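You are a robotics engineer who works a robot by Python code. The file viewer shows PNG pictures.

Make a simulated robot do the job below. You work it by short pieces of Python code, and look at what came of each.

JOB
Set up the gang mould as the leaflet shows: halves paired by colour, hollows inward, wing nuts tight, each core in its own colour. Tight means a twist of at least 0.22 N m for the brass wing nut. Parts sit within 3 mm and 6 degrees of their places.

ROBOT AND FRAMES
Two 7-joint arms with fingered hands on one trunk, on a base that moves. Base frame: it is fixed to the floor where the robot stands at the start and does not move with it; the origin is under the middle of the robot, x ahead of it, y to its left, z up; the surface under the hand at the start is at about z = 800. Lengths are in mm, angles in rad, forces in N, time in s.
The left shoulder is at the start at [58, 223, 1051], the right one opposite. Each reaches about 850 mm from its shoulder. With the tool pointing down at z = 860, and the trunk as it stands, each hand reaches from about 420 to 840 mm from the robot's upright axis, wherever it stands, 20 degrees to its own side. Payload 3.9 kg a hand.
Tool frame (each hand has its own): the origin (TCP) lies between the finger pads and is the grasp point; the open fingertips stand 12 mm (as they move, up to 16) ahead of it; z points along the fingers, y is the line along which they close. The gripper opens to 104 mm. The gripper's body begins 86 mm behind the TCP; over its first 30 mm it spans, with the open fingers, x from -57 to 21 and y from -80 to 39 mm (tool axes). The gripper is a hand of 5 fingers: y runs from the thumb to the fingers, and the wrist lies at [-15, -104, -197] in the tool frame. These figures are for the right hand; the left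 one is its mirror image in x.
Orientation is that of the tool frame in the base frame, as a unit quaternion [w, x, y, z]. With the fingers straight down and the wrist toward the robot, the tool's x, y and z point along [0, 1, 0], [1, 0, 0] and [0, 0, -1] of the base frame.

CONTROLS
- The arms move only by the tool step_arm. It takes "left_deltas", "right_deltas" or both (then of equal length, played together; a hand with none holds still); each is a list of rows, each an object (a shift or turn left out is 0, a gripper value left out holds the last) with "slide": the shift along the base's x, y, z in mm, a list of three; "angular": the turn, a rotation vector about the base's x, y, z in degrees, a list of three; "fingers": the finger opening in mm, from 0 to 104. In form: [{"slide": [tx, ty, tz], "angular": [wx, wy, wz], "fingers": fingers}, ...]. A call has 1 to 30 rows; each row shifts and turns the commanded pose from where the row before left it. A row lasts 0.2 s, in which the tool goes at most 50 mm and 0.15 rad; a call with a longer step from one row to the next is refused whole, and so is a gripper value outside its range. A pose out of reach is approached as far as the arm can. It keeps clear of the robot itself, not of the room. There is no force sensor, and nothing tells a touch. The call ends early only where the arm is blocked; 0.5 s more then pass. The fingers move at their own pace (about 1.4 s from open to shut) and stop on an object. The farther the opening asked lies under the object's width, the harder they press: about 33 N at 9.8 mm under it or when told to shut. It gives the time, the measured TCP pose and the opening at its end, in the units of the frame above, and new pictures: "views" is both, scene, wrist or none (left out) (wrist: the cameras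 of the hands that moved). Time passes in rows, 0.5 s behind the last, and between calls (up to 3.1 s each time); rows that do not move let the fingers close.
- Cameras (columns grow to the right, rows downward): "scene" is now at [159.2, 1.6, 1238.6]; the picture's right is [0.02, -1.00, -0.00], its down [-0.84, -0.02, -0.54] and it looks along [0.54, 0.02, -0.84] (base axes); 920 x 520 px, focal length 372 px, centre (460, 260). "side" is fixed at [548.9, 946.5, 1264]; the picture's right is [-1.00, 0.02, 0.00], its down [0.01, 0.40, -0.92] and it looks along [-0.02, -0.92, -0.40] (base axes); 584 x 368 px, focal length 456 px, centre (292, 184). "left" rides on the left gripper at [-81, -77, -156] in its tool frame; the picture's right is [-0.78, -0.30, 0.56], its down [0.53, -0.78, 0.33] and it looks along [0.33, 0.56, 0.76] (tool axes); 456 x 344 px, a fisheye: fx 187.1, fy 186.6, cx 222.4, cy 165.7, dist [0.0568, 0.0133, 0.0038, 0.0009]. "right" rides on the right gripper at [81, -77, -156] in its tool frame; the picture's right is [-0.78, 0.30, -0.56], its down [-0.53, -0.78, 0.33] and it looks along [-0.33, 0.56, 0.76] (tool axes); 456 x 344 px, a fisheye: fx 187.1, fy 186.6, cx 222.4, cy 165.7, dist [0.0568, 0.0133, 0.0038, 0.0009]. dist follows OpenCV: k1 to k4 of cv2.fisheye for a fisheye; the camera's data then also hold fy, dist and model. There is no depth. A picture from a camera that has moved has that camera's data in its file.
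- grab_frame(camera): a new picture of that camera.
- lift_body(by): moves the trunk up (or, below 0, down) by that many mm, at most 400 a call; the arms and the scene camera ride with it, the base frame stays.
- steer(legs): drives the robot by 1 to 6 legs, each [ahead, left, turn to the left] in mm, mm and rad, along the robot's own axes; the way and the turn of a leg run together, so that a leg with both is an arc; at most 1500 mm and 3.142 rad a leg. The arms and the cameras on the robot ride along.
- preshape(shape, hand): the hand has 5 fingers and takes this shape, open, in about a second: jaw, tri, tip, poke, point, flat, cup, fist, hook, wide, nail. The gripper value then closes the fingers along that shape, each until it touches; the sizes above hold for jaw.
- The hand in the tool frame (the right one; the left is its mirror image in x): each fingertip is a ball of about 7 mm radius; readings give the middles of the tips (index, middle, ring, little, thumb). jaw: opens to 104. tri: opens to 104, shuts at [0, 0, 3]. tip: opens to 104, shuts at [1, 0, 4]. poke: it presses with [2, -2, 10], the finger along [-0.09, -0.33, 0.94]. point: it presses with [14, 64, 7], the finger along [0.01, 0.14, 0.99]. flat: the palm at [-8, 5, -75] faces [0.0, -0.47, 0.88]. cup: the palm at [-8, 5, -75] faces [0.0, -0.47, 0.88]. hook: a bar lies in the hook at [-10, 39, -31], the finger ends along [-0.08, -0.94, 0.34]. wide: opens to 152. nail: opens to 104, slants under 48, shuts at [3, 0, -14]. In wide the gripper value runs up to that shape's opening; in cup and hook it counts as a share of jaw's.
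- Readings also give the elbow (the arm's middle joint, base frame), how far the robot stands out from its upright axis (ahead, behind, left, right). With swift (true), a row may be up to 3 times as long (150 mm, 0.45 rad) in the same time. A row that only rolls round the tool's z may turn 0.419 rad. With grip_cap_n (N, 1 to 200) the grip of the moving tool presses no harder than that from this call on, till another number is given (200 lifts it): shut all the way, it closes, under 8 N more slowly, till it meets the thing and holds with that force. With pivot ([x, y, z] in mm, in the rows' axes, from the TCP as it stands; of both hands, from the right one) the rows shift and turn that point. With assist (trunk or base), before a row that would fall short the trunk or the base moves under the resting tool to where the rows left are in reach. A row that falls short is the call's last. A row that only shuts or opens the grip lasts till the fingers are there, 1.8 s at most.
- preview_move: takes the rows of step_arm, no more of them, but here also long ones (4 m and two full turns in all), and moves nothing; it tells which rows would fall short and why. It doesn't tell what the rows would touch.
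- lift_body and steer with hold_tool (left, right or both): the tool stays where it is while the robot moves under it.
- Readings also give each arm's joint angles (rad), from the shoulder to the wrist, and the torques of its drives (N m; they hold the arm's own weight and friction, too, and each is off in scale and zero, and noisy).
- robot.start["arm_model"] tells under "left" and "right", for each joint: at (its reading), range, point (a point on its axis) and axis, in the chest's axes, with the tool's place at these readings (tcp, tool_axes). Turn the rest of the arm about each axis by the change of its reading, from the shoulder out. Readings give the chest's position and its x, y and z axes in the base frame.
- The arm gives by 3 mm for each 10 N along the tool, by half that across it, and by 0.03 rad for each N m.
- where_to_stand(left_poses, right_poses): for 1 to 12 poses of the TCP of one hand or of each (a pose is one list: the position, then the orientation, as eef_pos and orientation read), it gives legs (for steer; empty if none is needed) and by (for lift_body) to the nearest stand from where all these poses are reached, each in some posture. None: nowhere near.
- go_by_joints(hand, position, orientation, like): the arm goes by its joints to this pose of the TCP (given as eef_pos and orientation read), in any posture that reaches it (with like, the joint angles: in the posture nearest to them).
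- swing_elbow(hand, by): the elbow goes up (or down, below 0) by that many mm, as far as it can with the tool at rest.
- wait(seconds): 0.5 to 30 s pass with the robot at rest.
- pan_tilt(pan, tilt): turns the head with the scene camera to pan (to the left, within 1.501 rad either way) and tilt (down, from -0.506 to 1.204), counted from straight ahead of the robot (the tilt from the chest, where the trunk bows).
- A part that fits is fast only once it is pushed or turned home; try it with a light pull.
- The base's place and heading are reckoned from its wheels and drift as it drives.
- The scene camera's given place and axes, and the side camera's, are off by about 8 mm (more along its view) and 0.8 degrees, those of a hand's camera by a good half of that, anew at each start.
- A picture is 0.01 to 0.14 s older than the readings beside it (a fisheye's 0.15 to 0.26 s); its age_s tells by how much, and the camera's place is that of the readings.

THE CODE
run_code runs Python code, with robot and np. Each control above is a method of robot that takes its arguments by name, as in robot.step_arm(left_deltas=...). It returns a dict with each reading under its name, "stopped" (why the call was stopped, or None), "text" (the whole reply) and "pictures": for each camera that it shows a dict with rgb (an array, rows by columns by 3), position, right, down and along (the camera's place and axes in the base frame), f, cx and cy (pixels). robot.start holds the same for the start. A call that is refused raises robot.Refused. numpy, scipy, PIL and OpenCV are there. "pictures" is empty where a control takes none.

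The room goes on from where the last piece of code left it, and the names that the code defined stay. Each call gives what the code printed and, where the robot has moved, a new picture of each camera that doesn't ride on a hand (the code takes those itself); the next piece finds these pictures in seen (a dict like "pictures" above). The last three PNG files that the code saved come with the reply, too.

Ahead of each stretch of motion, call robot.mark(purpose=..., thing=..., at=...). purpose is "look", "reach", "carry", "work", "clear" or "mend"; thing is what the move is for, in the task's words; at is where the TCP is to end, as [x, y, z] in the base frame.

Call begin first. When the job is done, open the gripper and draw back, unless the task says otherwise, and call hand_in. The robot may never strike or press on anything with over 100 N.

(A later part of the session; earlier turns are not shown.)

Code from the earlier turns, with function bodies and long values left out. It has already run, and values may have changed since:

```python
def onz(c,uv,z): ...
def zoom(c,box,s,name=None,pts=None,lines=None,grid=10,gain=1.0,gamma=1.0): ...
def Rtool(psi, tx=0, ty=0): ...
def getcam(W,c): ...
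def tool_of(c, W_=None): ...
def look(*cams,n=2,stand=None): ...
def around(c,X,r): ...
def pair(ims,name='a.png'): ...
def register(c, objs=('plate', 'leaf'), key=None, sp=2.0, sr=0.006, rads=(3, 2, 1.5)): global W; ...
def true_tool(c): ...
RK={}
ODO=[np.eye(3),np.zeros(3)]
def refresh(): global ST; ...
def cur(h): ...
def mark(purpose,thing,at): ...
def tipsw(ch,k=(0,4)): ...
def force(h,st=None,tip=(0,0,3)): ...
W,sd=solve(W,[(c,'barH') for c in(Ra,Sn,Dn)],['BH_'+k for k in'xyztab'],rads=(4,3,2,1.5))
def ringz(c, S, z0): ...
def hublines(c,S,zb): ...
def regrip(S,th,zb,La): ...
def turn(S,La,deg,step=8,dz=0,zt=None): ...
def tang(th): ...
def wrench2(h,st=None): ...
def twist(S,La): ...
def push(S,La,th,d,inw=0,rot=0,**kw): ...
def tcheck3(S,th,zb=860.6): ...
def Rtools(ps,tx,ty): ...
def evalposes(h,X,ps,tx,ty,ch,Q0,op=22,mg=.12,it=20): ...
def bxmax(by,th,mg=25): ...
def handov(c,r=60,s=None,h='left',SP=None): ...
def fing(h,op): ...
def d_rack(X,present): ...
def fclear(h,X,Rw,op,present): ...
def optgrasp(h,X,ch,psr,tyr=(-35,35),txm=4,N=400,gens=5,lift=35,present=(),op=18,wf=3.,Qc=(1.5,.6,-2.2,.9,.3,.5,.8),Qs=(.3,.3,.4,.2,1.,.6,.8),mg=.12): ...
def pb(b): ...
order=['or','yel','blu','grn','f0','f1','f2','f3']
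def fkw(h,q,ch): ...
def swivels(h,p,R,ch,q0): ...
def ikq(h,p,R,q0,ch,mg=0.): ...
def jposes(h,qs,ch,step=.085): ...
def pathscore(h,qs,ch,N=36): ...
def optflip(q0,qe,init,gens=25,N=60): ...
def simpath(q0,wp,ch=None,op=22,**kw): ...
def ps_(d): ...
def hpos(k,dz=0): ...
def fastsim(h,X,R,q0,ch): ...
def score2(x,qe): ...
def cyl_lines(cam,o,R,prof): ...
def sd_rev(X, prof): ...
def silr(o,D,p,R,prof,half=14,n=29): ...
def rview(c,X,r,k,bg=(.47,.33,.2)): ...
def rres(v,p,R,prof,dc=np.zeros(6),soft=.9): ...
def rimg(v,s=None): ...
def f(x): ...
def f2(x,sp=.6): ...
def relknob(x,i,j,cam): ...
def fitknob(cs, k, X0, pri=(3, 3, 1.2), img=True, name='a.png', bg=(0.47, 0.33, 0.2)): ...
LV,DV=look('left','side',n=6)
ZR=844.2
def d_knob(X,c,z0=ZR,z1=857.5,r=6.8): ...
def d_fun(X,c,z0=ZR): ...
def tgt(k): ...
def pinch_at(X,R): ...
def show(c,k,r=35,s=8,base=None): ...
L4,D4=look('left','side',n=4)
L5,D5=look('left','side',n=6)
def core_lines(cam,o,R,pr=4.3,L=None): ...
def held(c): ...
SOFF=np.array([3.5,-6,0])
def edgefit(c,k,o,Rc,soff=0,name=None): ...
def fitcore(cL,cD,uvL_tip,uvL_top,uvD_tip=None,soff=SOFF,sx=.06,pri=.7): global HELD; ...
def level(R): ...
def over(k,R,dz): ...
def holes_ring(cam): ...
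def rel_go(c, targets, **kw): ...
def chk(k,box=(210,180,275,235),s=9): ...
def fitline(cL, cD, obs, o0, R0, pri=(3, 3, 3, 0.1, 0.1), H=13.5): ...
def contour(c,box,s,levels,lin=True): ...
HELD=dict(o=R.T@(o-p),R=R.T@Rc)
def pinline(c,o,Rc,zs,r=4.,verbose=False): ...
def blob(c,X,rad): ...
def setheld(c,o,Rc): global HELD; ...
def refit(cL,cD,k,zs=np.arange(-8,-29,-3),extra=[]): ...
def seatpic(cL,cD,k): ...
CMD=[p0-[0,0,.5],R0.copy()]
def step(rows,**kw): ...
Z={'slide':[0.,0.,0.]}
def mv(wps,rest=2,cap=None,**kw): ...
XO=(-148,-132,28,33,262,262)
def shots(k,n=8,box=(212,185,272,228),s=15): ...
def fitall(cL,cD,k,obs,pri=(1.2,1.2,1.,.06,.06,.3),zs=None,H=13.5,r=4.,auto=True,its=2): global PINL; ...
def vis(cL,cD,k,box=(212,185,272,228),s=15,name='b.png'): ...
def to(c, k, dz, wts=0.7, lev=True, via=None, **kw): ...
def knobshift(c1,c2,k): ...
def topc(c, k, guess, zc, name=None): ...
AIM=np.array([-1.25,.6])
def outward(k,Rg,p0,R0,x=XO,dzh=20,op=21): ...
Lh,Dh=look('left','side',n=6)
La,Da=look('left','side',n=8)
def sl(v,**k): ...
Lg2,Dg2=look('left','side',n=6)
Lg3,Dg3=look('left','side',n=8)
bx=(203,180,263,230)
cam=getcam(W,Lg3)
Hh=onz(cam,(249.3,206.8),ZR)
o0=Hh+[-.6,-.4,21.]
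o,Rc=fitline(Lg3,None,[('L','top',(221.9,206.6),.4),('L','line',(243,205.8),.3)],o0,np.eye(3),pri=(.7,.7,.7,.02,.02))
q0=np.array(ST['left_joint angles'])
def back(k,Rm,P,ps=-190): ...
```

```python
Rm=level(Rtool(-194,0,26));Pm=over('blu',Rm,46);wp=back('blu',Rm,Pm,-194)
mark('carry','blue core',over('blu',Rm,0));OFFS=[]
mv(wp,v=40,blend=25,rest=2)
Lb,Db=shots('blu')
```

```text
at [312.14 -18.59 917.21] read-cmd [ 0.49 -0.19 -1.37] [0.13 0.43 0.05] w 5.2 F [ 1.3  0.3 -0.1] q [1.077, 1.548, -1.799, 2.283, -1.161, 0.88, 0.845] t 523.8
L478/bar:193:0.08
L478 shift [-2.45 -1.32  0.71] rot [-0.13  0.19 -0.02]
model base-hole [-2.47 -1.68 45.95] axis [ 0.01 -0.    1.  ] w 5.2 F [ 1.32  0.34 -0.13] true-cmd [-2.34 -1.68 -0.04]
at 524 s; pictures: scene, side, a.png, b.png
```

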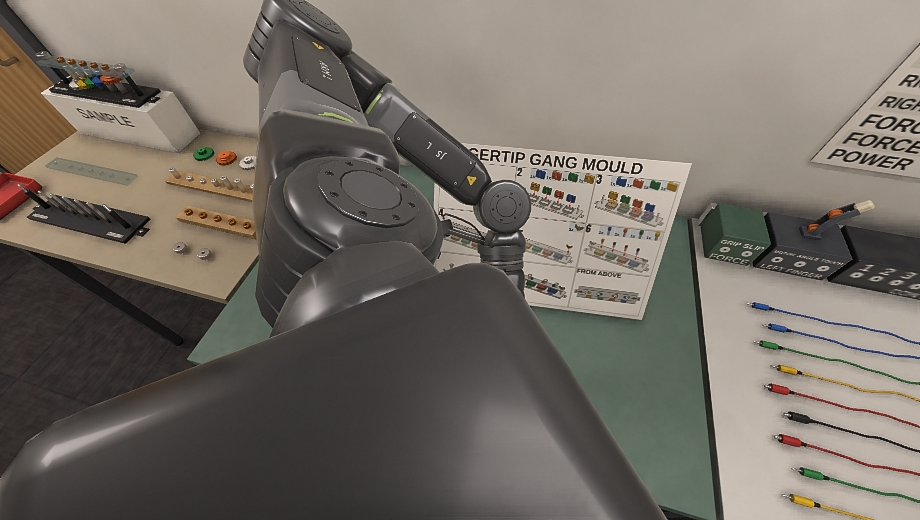

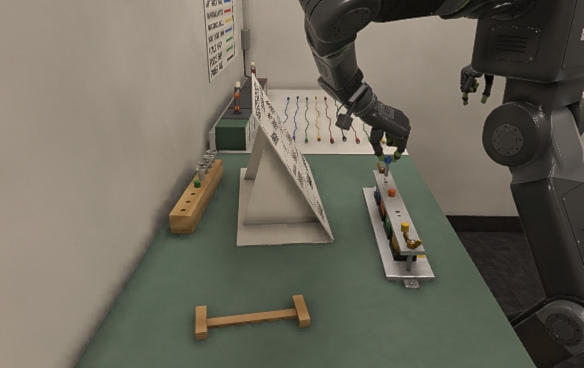

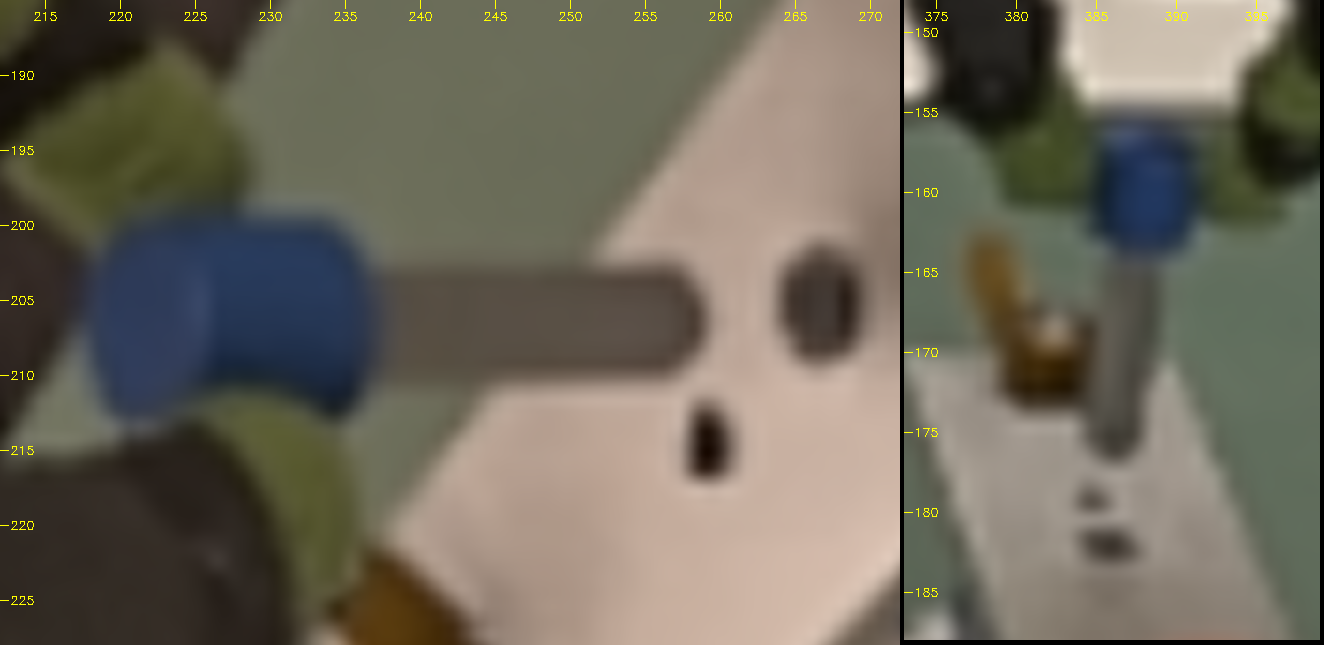

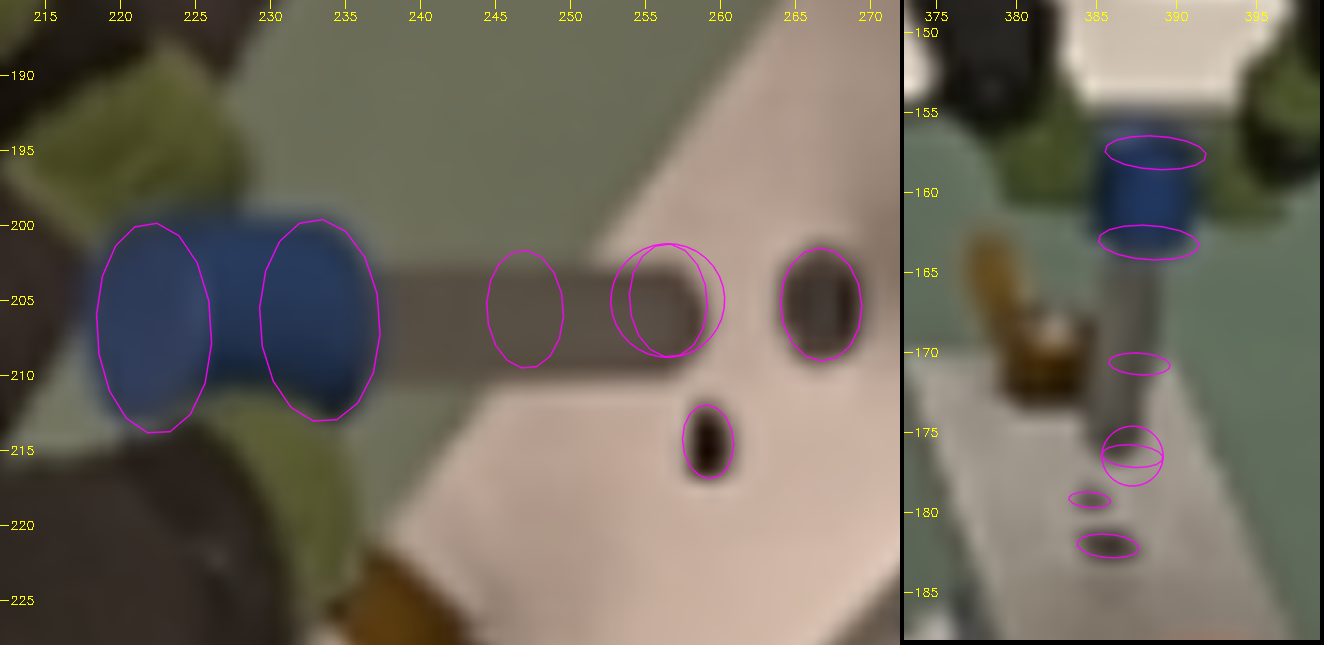

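```python
PINL=35
o,Rc=fitall(Lb,Db,'blu',[('L','top',(221.9,206.4),.4),('L','base',(233.0,206.3),.5),('L','end',(259.1,206.4),.3),('D','top',(388.3,156.8),.5),('D','end',(385.9,176.9),.3),('D','line',(386.1,174),.3),('L','line',(254,206.5),.3)],pri=(1.5,1.5,1.2,.07,.07,3))
print((tipsw(Lb)-o)@Rc);vis(Lb,Db,'blu',name='c.png')
mark('work','blue core',over('blu',CMD[1],0))
to(Lb,'blu',PINL+1.5,v=8,w=.04,acc=6,vend=2.5,rest=2)
Lb2,Db2=shots('blu');o,Rc=fitall(Lb2,Db2,'blu',[],pri=(.6,.6,.4,.025,.025,.1))
```

```text
n 26 rms 0.56 dx [1.27 1.18 1.32] [ 0.08 -3.43] sd [0.52 0.63 0.58] [1.32 1.11] L 33.6
base [-0.78 -0.49 47.28] axis [-0.05 -0.    1.  ] tip [ 0.87 -0.44 13.71]
[[ -5.72 -11.19   6.07]
 [  8.08   9.94   6.81]]
move [  1.3    0.5  -12.05] [-0.08  2.81 -0.  ]
at [312.58 -16.84 906.35] read-cmd [-0.37  1.07 -0.17] [0.44 0.3  0.1 ] w 5.2 F [1.8 0.4 0.3] q [1.052, 1.518, -1.812, 2.217, -1.082, 0.885, 0.761] t 524.9
L480/bar:167:0.09
L480 shift [-0.39 -1.39 -0.17] rot [-0.1   0.02  0.03]
model base-hole [ 1.65  1.19 35.08] axis [-0.01 -0.01  1.  ] w 5.2 F [1.8  0.36 0.34] true-cmd [-0.74 -0.56 -0.09]
n 24 rms 0.35 dx [ 0.12 -0.3  -0.  ] [-0.39  1.31] sd [0.35 0.4  0.4 ] [0.91 0.78] L 33.6
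base [ 1.61  0.84 35.08] axis [0.02 0.   1.  ] tip [1.02 0.8  1.47]
at 525 s; pictures: scene, side, c.png, a.png, b.png
```

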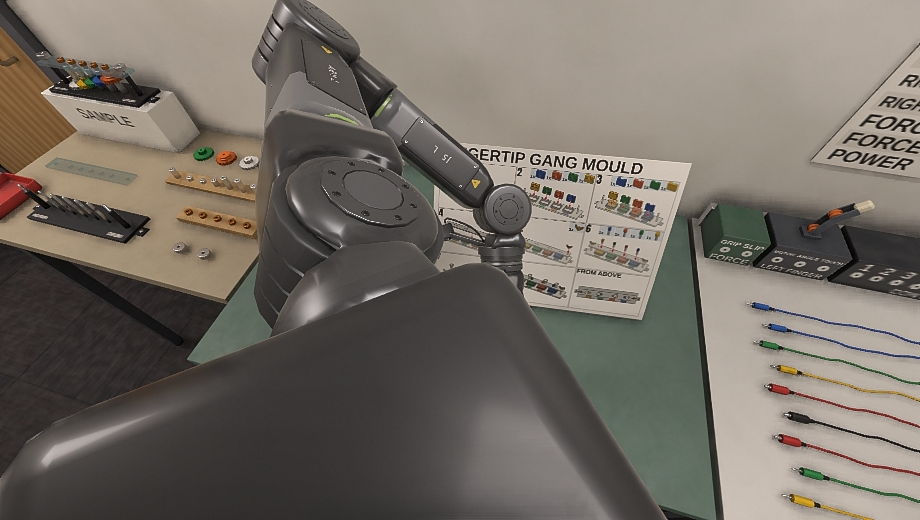

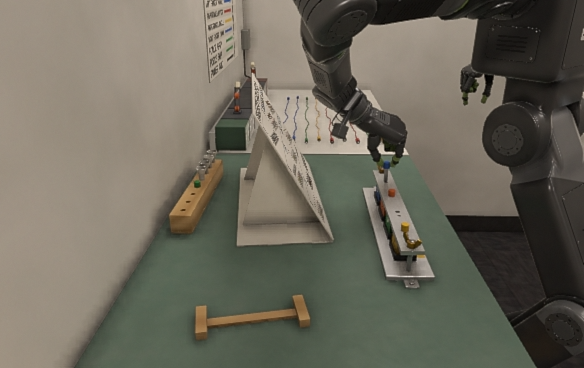

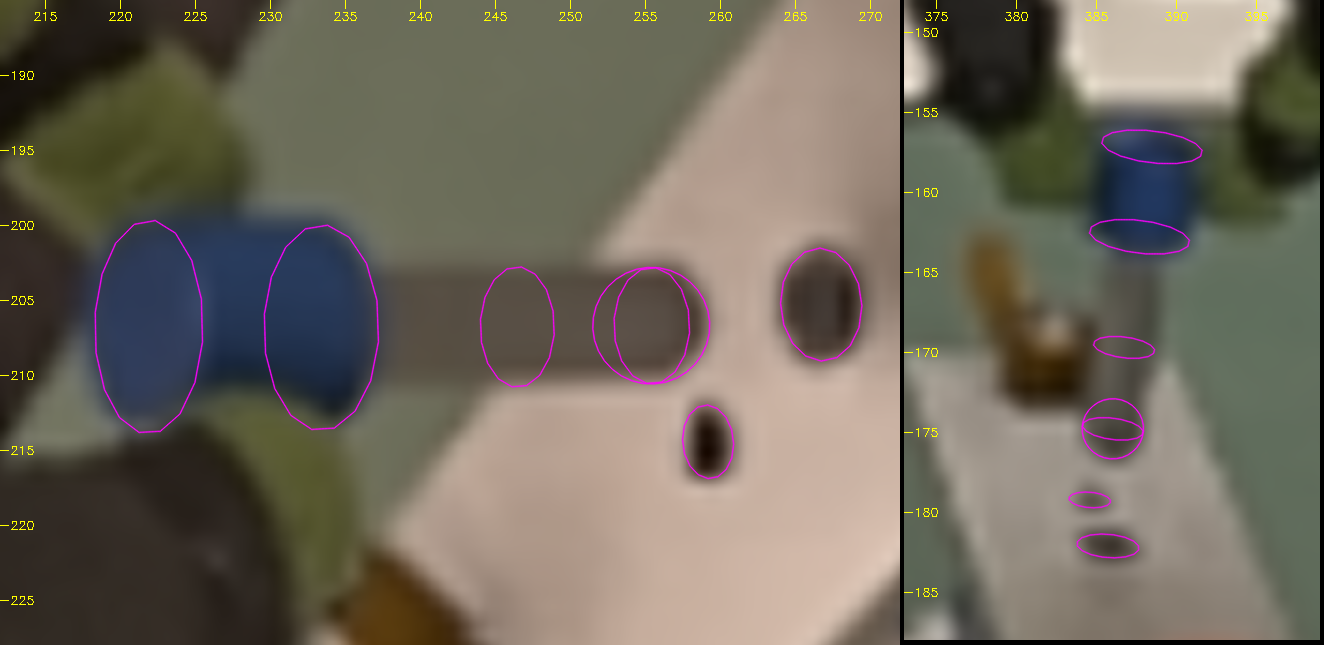

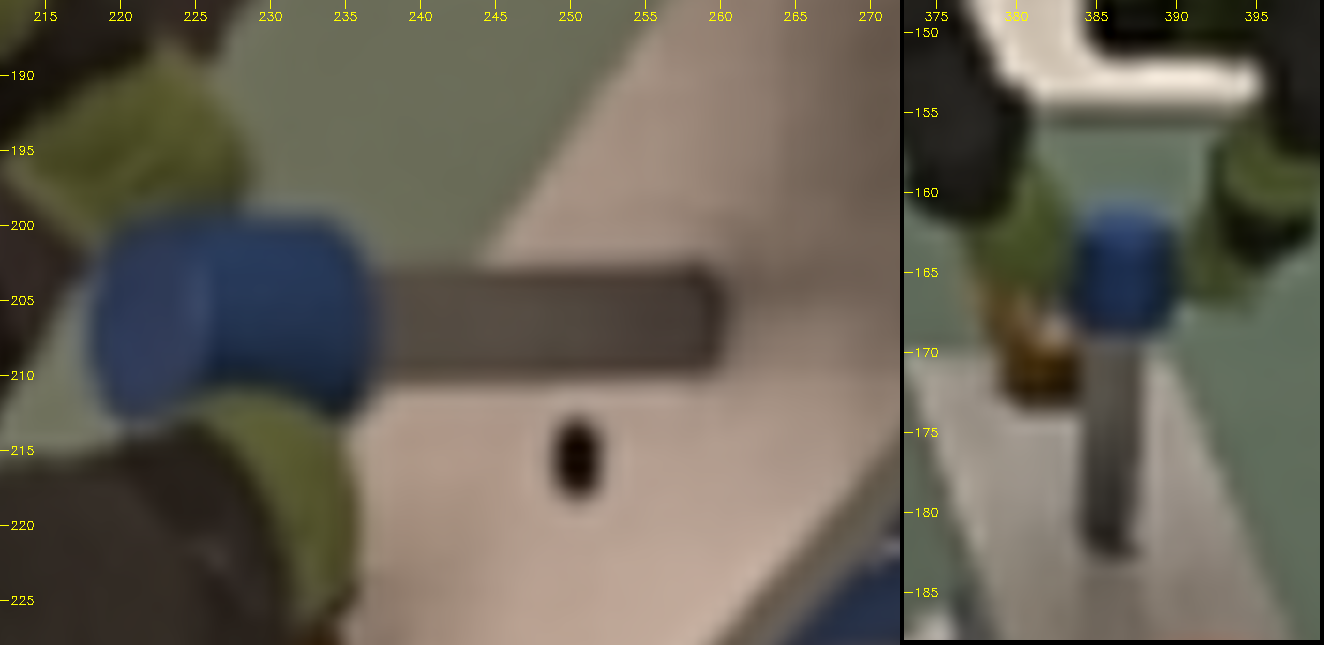

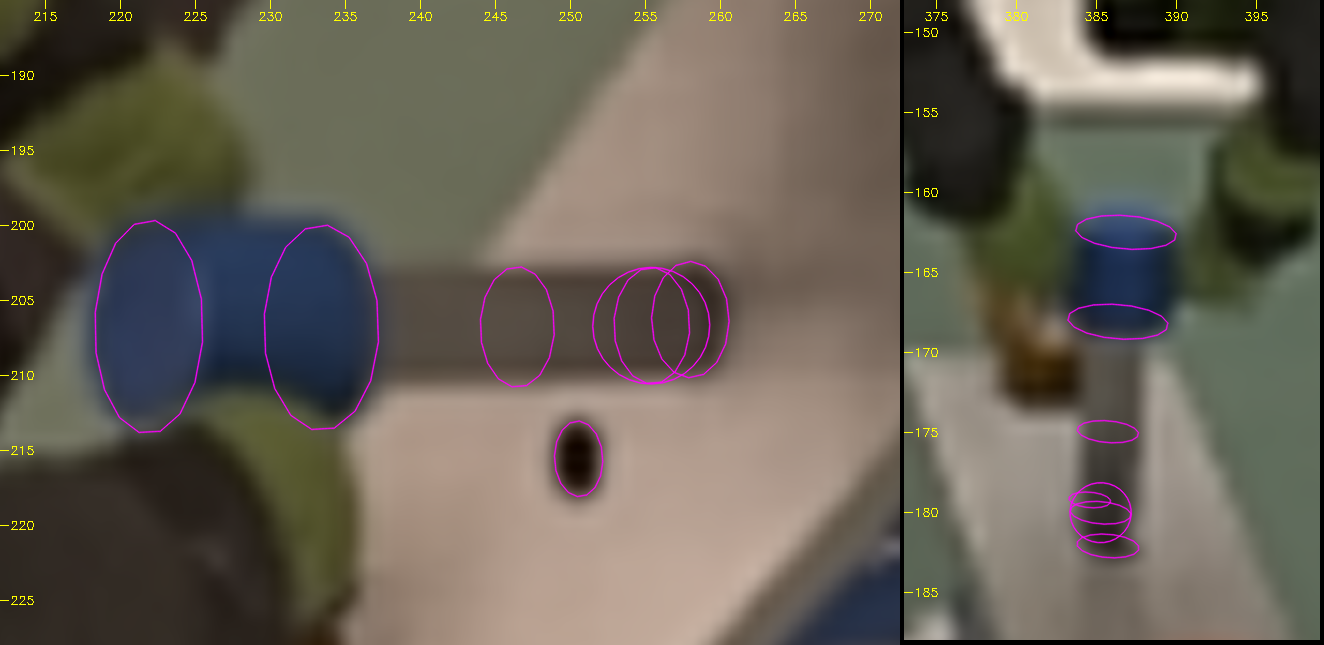

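```python
step([sl((-.8,-.6,-.8)),sl((0,0,-1.2)),sl((0,0,-1.2)),Z,Z])
Lb3,Db3=shots('blu');o,Rc=fitall(Lb3,Db3,'blu',[],pri=(.6,.6,.4,.015,.015,.1));print(knobshift(Lb2,Lb3,'blu'))
```

```text
L482/bar:158:0.10
L482 shift [0.22 0.19 0.17] rot [-0.06 -0.02 -0.06]
model base-hole [ 1.05 -0.92 31.39] axis [ 0.02 -0.    1.  ] w 5.2 F [1.52 0.26 0.41] true-cmd [-0.5  -1.73 -0.57]
n 21 rms 0.21 dx [ 0.01 -0.05 -0.  ] [-0.1   0.19] sd [0.32 0.36 0.4 ] [0.69 0.63] L 33.6
base [ 1.03 -0.98 31.39] axis [0.02 0.   1.  ] tip [ 0.35 -1.03 -2.22]
[-0.05 -0.04]
at 526 s; pictures: scene, side, a.png, b.png
```

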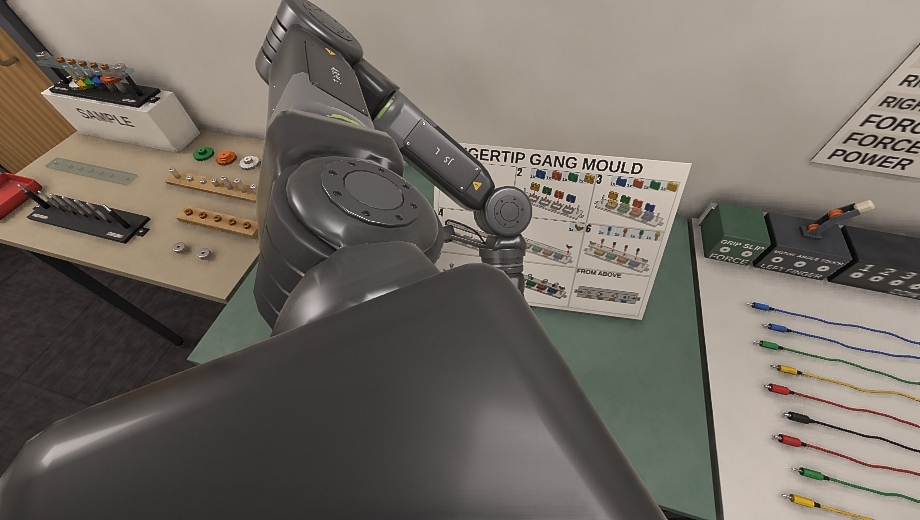

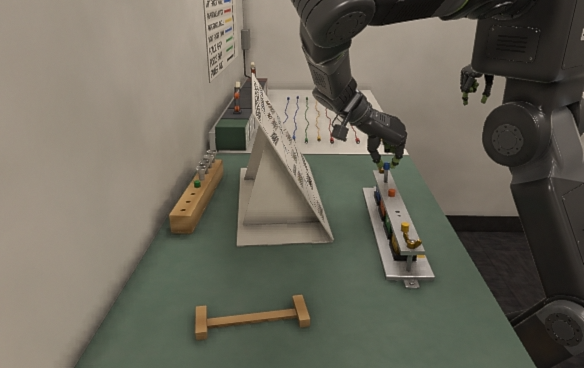

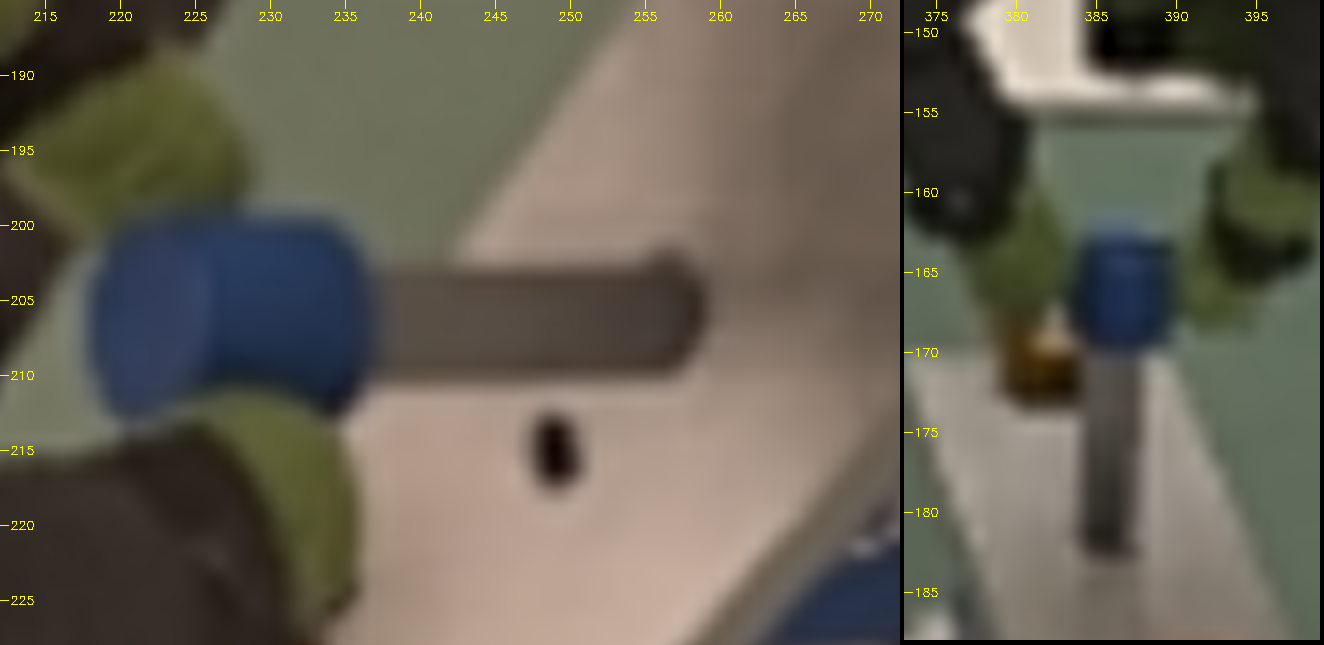

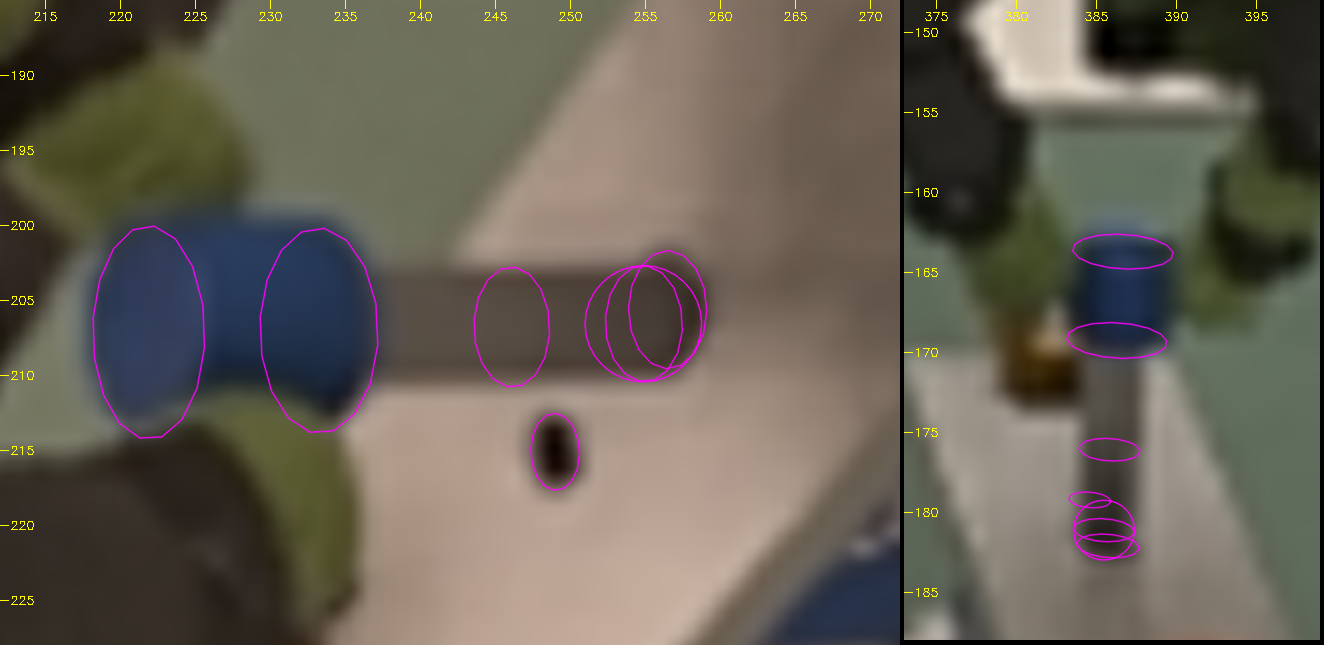

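```python
step([sl((-.5,.7,-.6)),sl((0,0,-2)),sl((-.1,0,-3.4)),Z,Z])
Lb4,Db4=shots('blu');ks=knobshift(Lb3,Lb4,'blu');print(ks)
assert np.abs(ks).max()<.7
OFFS=[true_tool(c)[0]-CMD[0] for c in ()]
to(Lb4,'blu',1.5,wts=1.,lev=True,v=8,acc=4,vend=2.5,rest=1)
mark('clear','blue core',CMD[0])
step([{'fingers':22.},Z])
Lb5,Db5=look('left','side',n=6);register(Lb5,objs=('bar',),sp=1.5,sr=.004);seatpic(Lb5,Db5,'blu');print(ST['left_width'],force('left'))
```

```text
L484/bar:148:0.11
L484 shift [-0.29 -0.13  0.59] rot [-0.09  0.04 -0.03]
model base-hole [-0.09  0.49 25.46] axis [0.02 0.   1.  ] w 5.2 F [2.18 0.76 1.43] true-cmd [-1.01 -0.94 -0.5 ]
[-0.06  0.07]
move [ -0.14  -0.52 -24.01] [ 0.14 -1.28  0.  ]
at [310.9  -19.73 873.43] read-cmd [-0.51 -1.4   0.12] [-0.03  0.45  0.01] w 5.3 F [1.6 0.1 0. ] q [0.991, 1.45, -1.841, 2.157, -1.122, 0.798, 0.728] t 528.5
L486/bar:104:0.13
L486 shift [-0.61 -0.26 -0.32] rot [-0.03 -0.01 -0.  ]
22.7 [1.88 0.34 1.11]
at 530 s; pictures: scene, side, a.png, b.png
```

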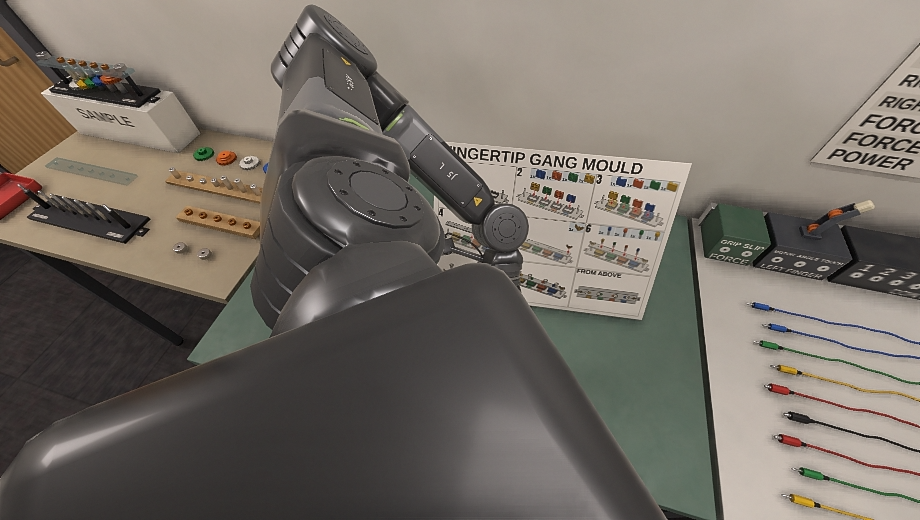

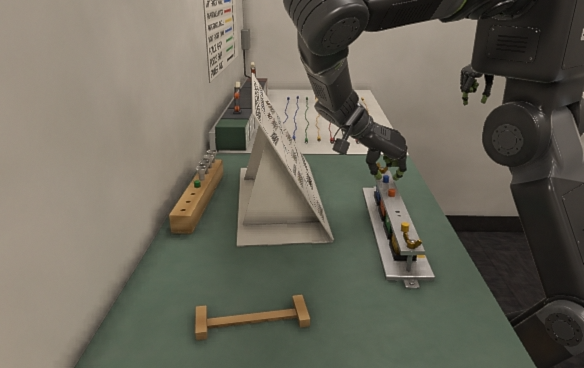

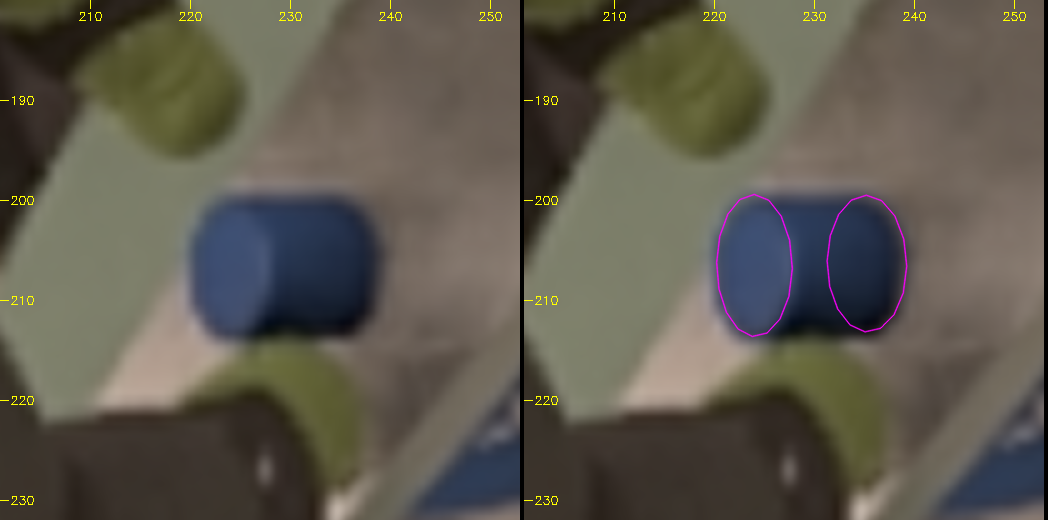

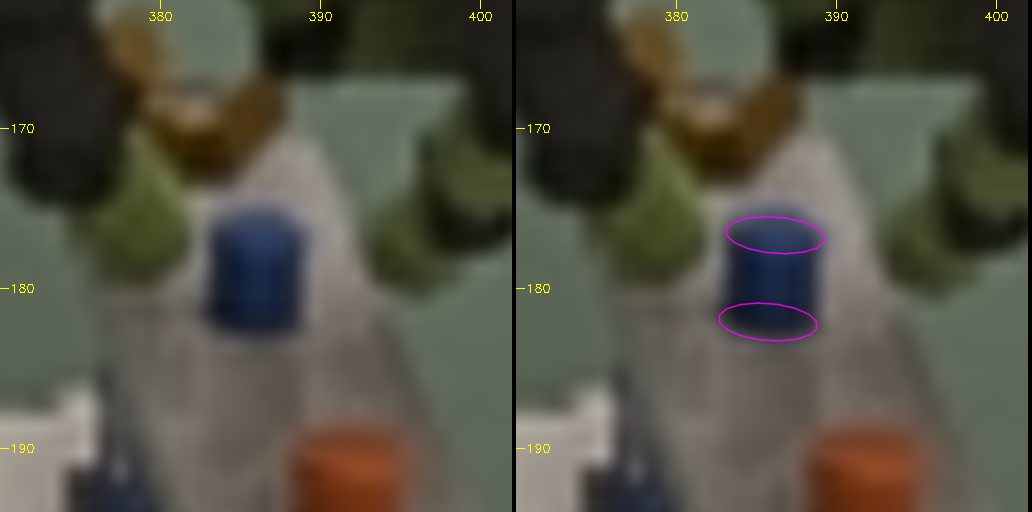

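```python
c=[x for x in (Lh,Lg3,LV,Lh)][0]
def fun_prof(cam,o,R=np.eye(3)): return cyl_lines(cam,o,R,[(0,6),(17,6),(30.5,12)])
ims=[]
for c in (Lh,Lg3,L5):
    cam=getcam(W,c);o=RK['f0']*[1,1,0]+[0,0,ZR];ims.append(zoom(c,around(c,o+[0,0,15],24),8,gamma=.8,lines=fun_prof(cam,o)+fun_prof(cam,RK['f1']*[1,1,0]+[0,0,ZR])))
pair(ims)
cam=getcam(W,Db5);bx=(188,145,222,192);pair([zoom(Db5,bx,16,gamma=.9,grid=5),zoom(Db5,bx,16,gamma=.9,grid=5,lines=sum([fun_prof(cam,RK[k]*[1,1,0]+[0,0,ZR]+SOFF) for k in order[4:]],[])+cyl_lines(cam,RK['grn']*[1,1,0]+[0,0,ZR]+SOFF,np.eye(3),[(0,7),(13.5,7)]))],'b.png')
for ps,ty in((-119,26),(-121,25.2),(-123,25),(-125,26),(-127,28)):
    R_=Rtool(ps,0,ty);Pg=np.r_[RK['grn'][:2]+AIM,856.5];print(ps,ty,[fclear('left',Pg+[0,0,dz]+R_@[0,0,2.5],R_[None],21,['f0','f1']).round(1) for dz in(0,10,20)])
q0=np.array(ST['left_joint angles'])
for ps,ty in((-121,25.2),(-123,26)):
  for x in(XO,(-142,-135,30,36,262,262)):
    R_=Rtool(ps,0,ty);wp,Pg=outward('grn',R_,CMD[0],CMD[1],x);print(ps,ty,ps_(simpath(q0,wp+[(Pg,R_)])))
```

```text
-119 26 [array([10.2]), array([9.3]), array([10.2])]
-121 25.2 [array([10.9]), array([10.1]), array([10.8])]
-123 25 [array([11.7]), array([10.8]), array([11.2])]
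-125 26 [array([12.7]), array([11.5]), array([11.6])]
-127 28 [array([13.8]), array([12.3]), array([12.])]
-121 25.2 n 28 err 0.0 arm 18 leaf 45 wall 24 self 178 margin 0.23(j3) q [ 1.3   1.19 -2.17  0.89  0.    0.82  0.61]
-121 25.2 n 29 err 0.0 arm 20 leaf 45 wall 24 self 174 margin 0.13(j3) q [ 1.34  1.18 -2.24  0.89  0.06  0.82  0.58]
-123 26 n 28 err 0.0 arm 19 leaf 47 wall 22 self 178 margin 0.22(j3) q [ 1.3   1.18 -2.19  0.87  0.03  0.85  0.56]
-123 26 n 28 err 0.0 arm 20 leaf 49 wall 22 self 174 margin 0.11(j3) q [ 1.34  1.17 -2.27  0.87  0.09  0.85  0.53]
at 530 s; pictures: a.png, b.png
```

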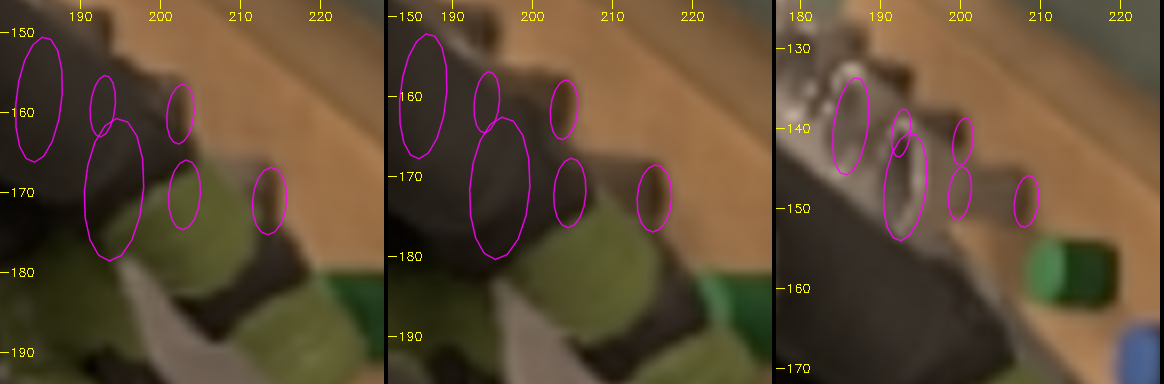

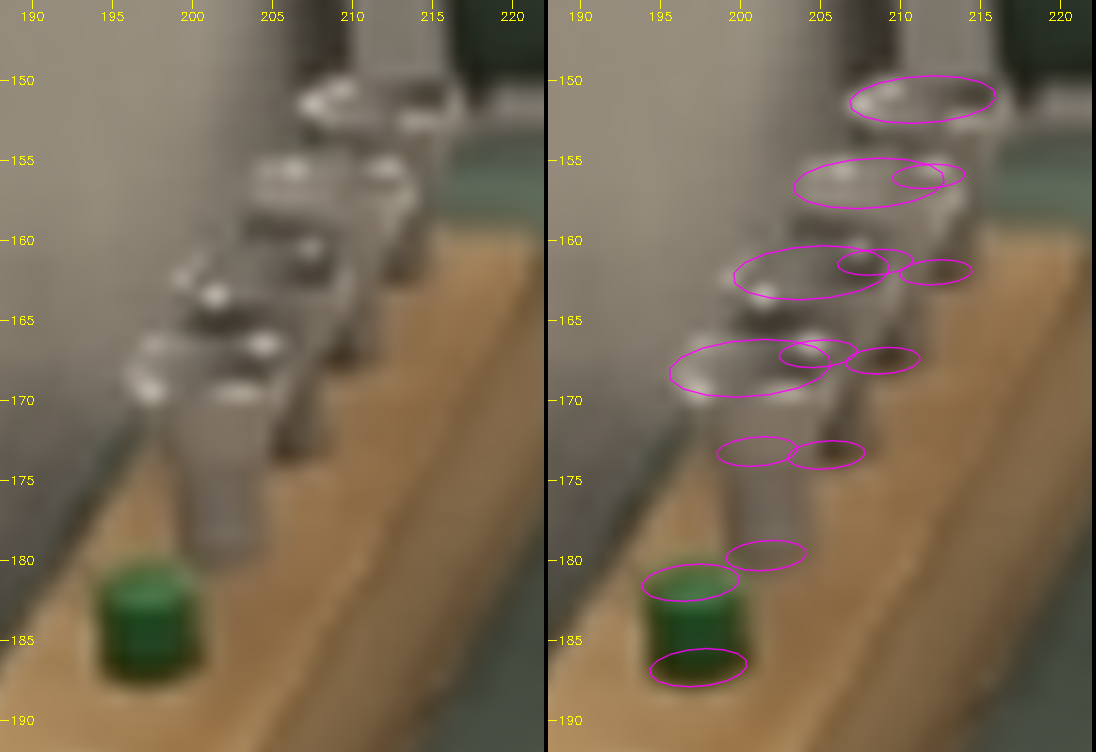

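```python
Rg=Rtool(-122.5,0,25.6);wp,Pg=outward('grn',Rg,CMD[0],CMD[1]);d=simpath(q0,wp+[(Pg,Rg)]);print(ps_(d),Pg)
assert d['arm']>17 and d['leaf']>25 and d['wall']>18
mark('reach','green core',Pg)
mv(wp,f0=22,v=42,vend=8,rest=2)
Lh,Dh=look('left','side',n=6);d,X=topc(Lh,'grn',RK['grn'],CMD[0][2]-.3,'c.png');pair(show(Lh,'grn'));zoom(Dh,(170,145,225,200),14,'b.png');print('TCP-knob',(tool_of(Lh)[0]-X)[:2])
```

```text
n 28 err 0.0 arm 19 leaf 47 wall 22 self 178 margin 0.22(j3) q [ 1.3   1.18 -2.18  0.87  0.02  0.85  0.58] [744.9 -35.2 856. ]
at [745.01 -34.75 874.62] read-cmd [ 0.11  0.45 -1.38] [-0.34  0.4  -0.08] w 22.7 F [0.3 1.4 0.8] q [1.351, 1.241, -2.138, 0.941, -0.093, 0.845, 0.654] t 536.8
grn base [748.53 -36.08 843.12] sd [0.47 0.57 0.01]
   off x_t 2.92 y_t 0.30
TCP-knob [-3.52  1.33]
at 537 s; pictures: scene, side, c.png, a.png, b.png
```

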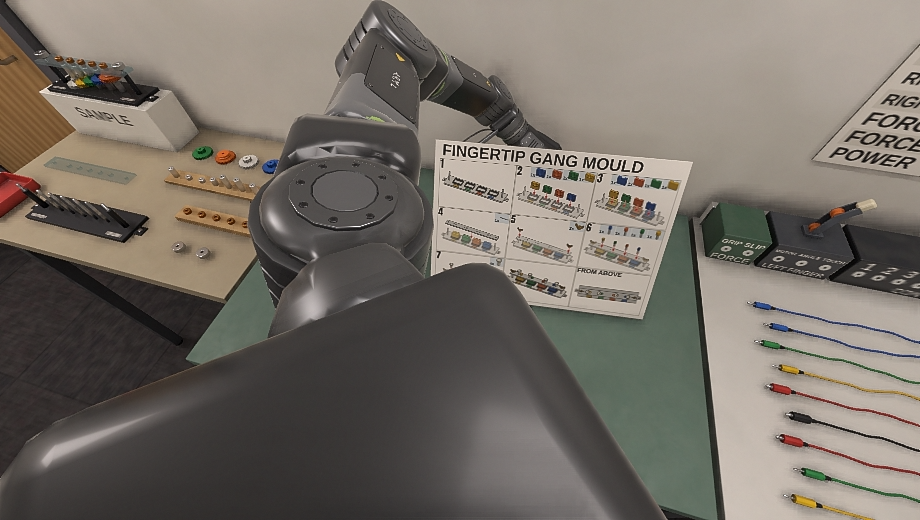

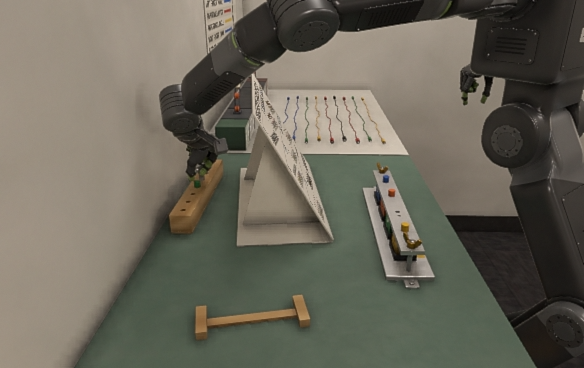

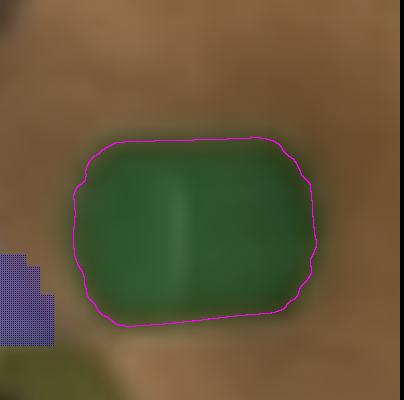

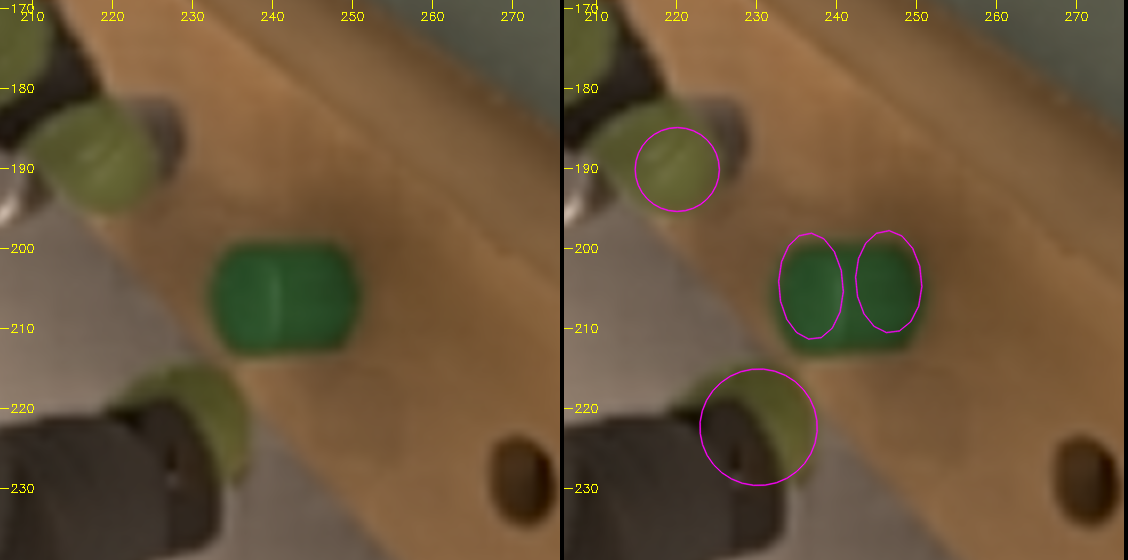

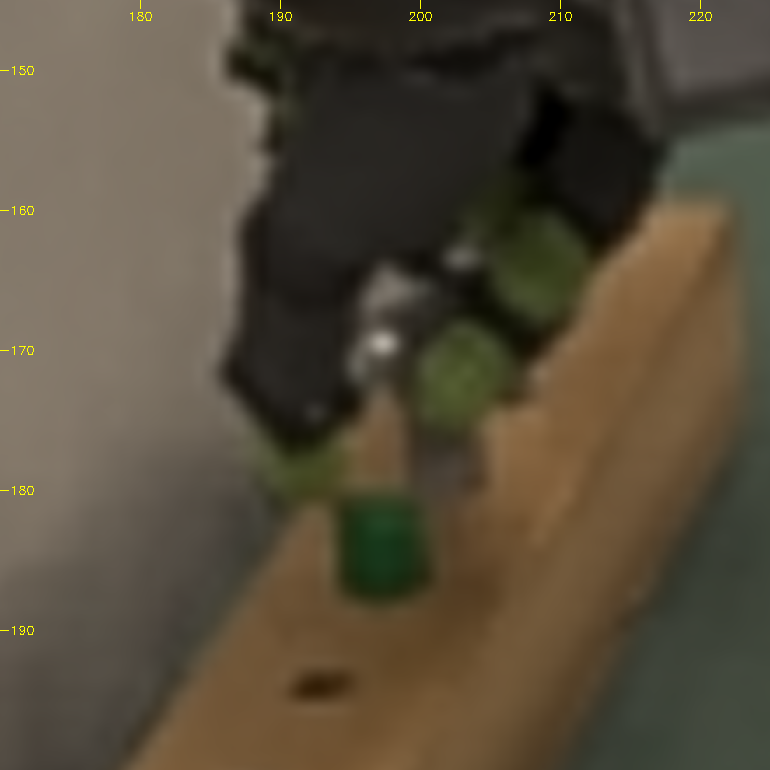

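```python
Pg=np.r_[CMD[0][:2]+[.3,.6],857.0]
mv([(Pg,Rg,21)],f0=22,v=12,acc=8,vend=3,rest=2)
La=look('left',n=6);d,X=topc(La,'grn',RK['grn'],CMD[0][2]-.3);e=(tool_of(La)[0]-X)[:2];print('TCP-knob',e)
assert np.linalg.norm(e-[-2.3,.9])<2.2
step([{'fingers':0.},Z],grip_cap_n=9);print(ST['left_width'],force('left'),ST['left_fingertips'][0],ST['left_fingertips'][4])
Lg2,Dg2=look('left','side',n=6);bx=(203,180,248,230);pair([zoom(c,bx,9,gamma=.7,grid=5) for c in(Lg3,La,Lg2)]);zoom(Dg2,(180,160,215,200),20,'b.png',gamma=.7);
```

```text
at [744.75 -35.65 856.98] read-cmd [-0.45 -1.05 -0.02] [-0.35  0.45 -0.14] w 22.3 F [-0.1  1.3 -0.5] q [1.271, 1.203, -2.108, 0.88, -0.031, 0.857, 0.6] t 538.1
grn base [747.64 -35.86 844.48] sd [0.49 0.63 0.01]
   off x_t 1.78 y_t -0.32
TCP-knob [-2.89  0.21]
6.1 [ 0.82  1.29 -1.76] [-1.4, 9.4, 5.1] [-0.2, -15.4, 3.1]
at 539 s; pictures: scene, side, a.png, b.png
```

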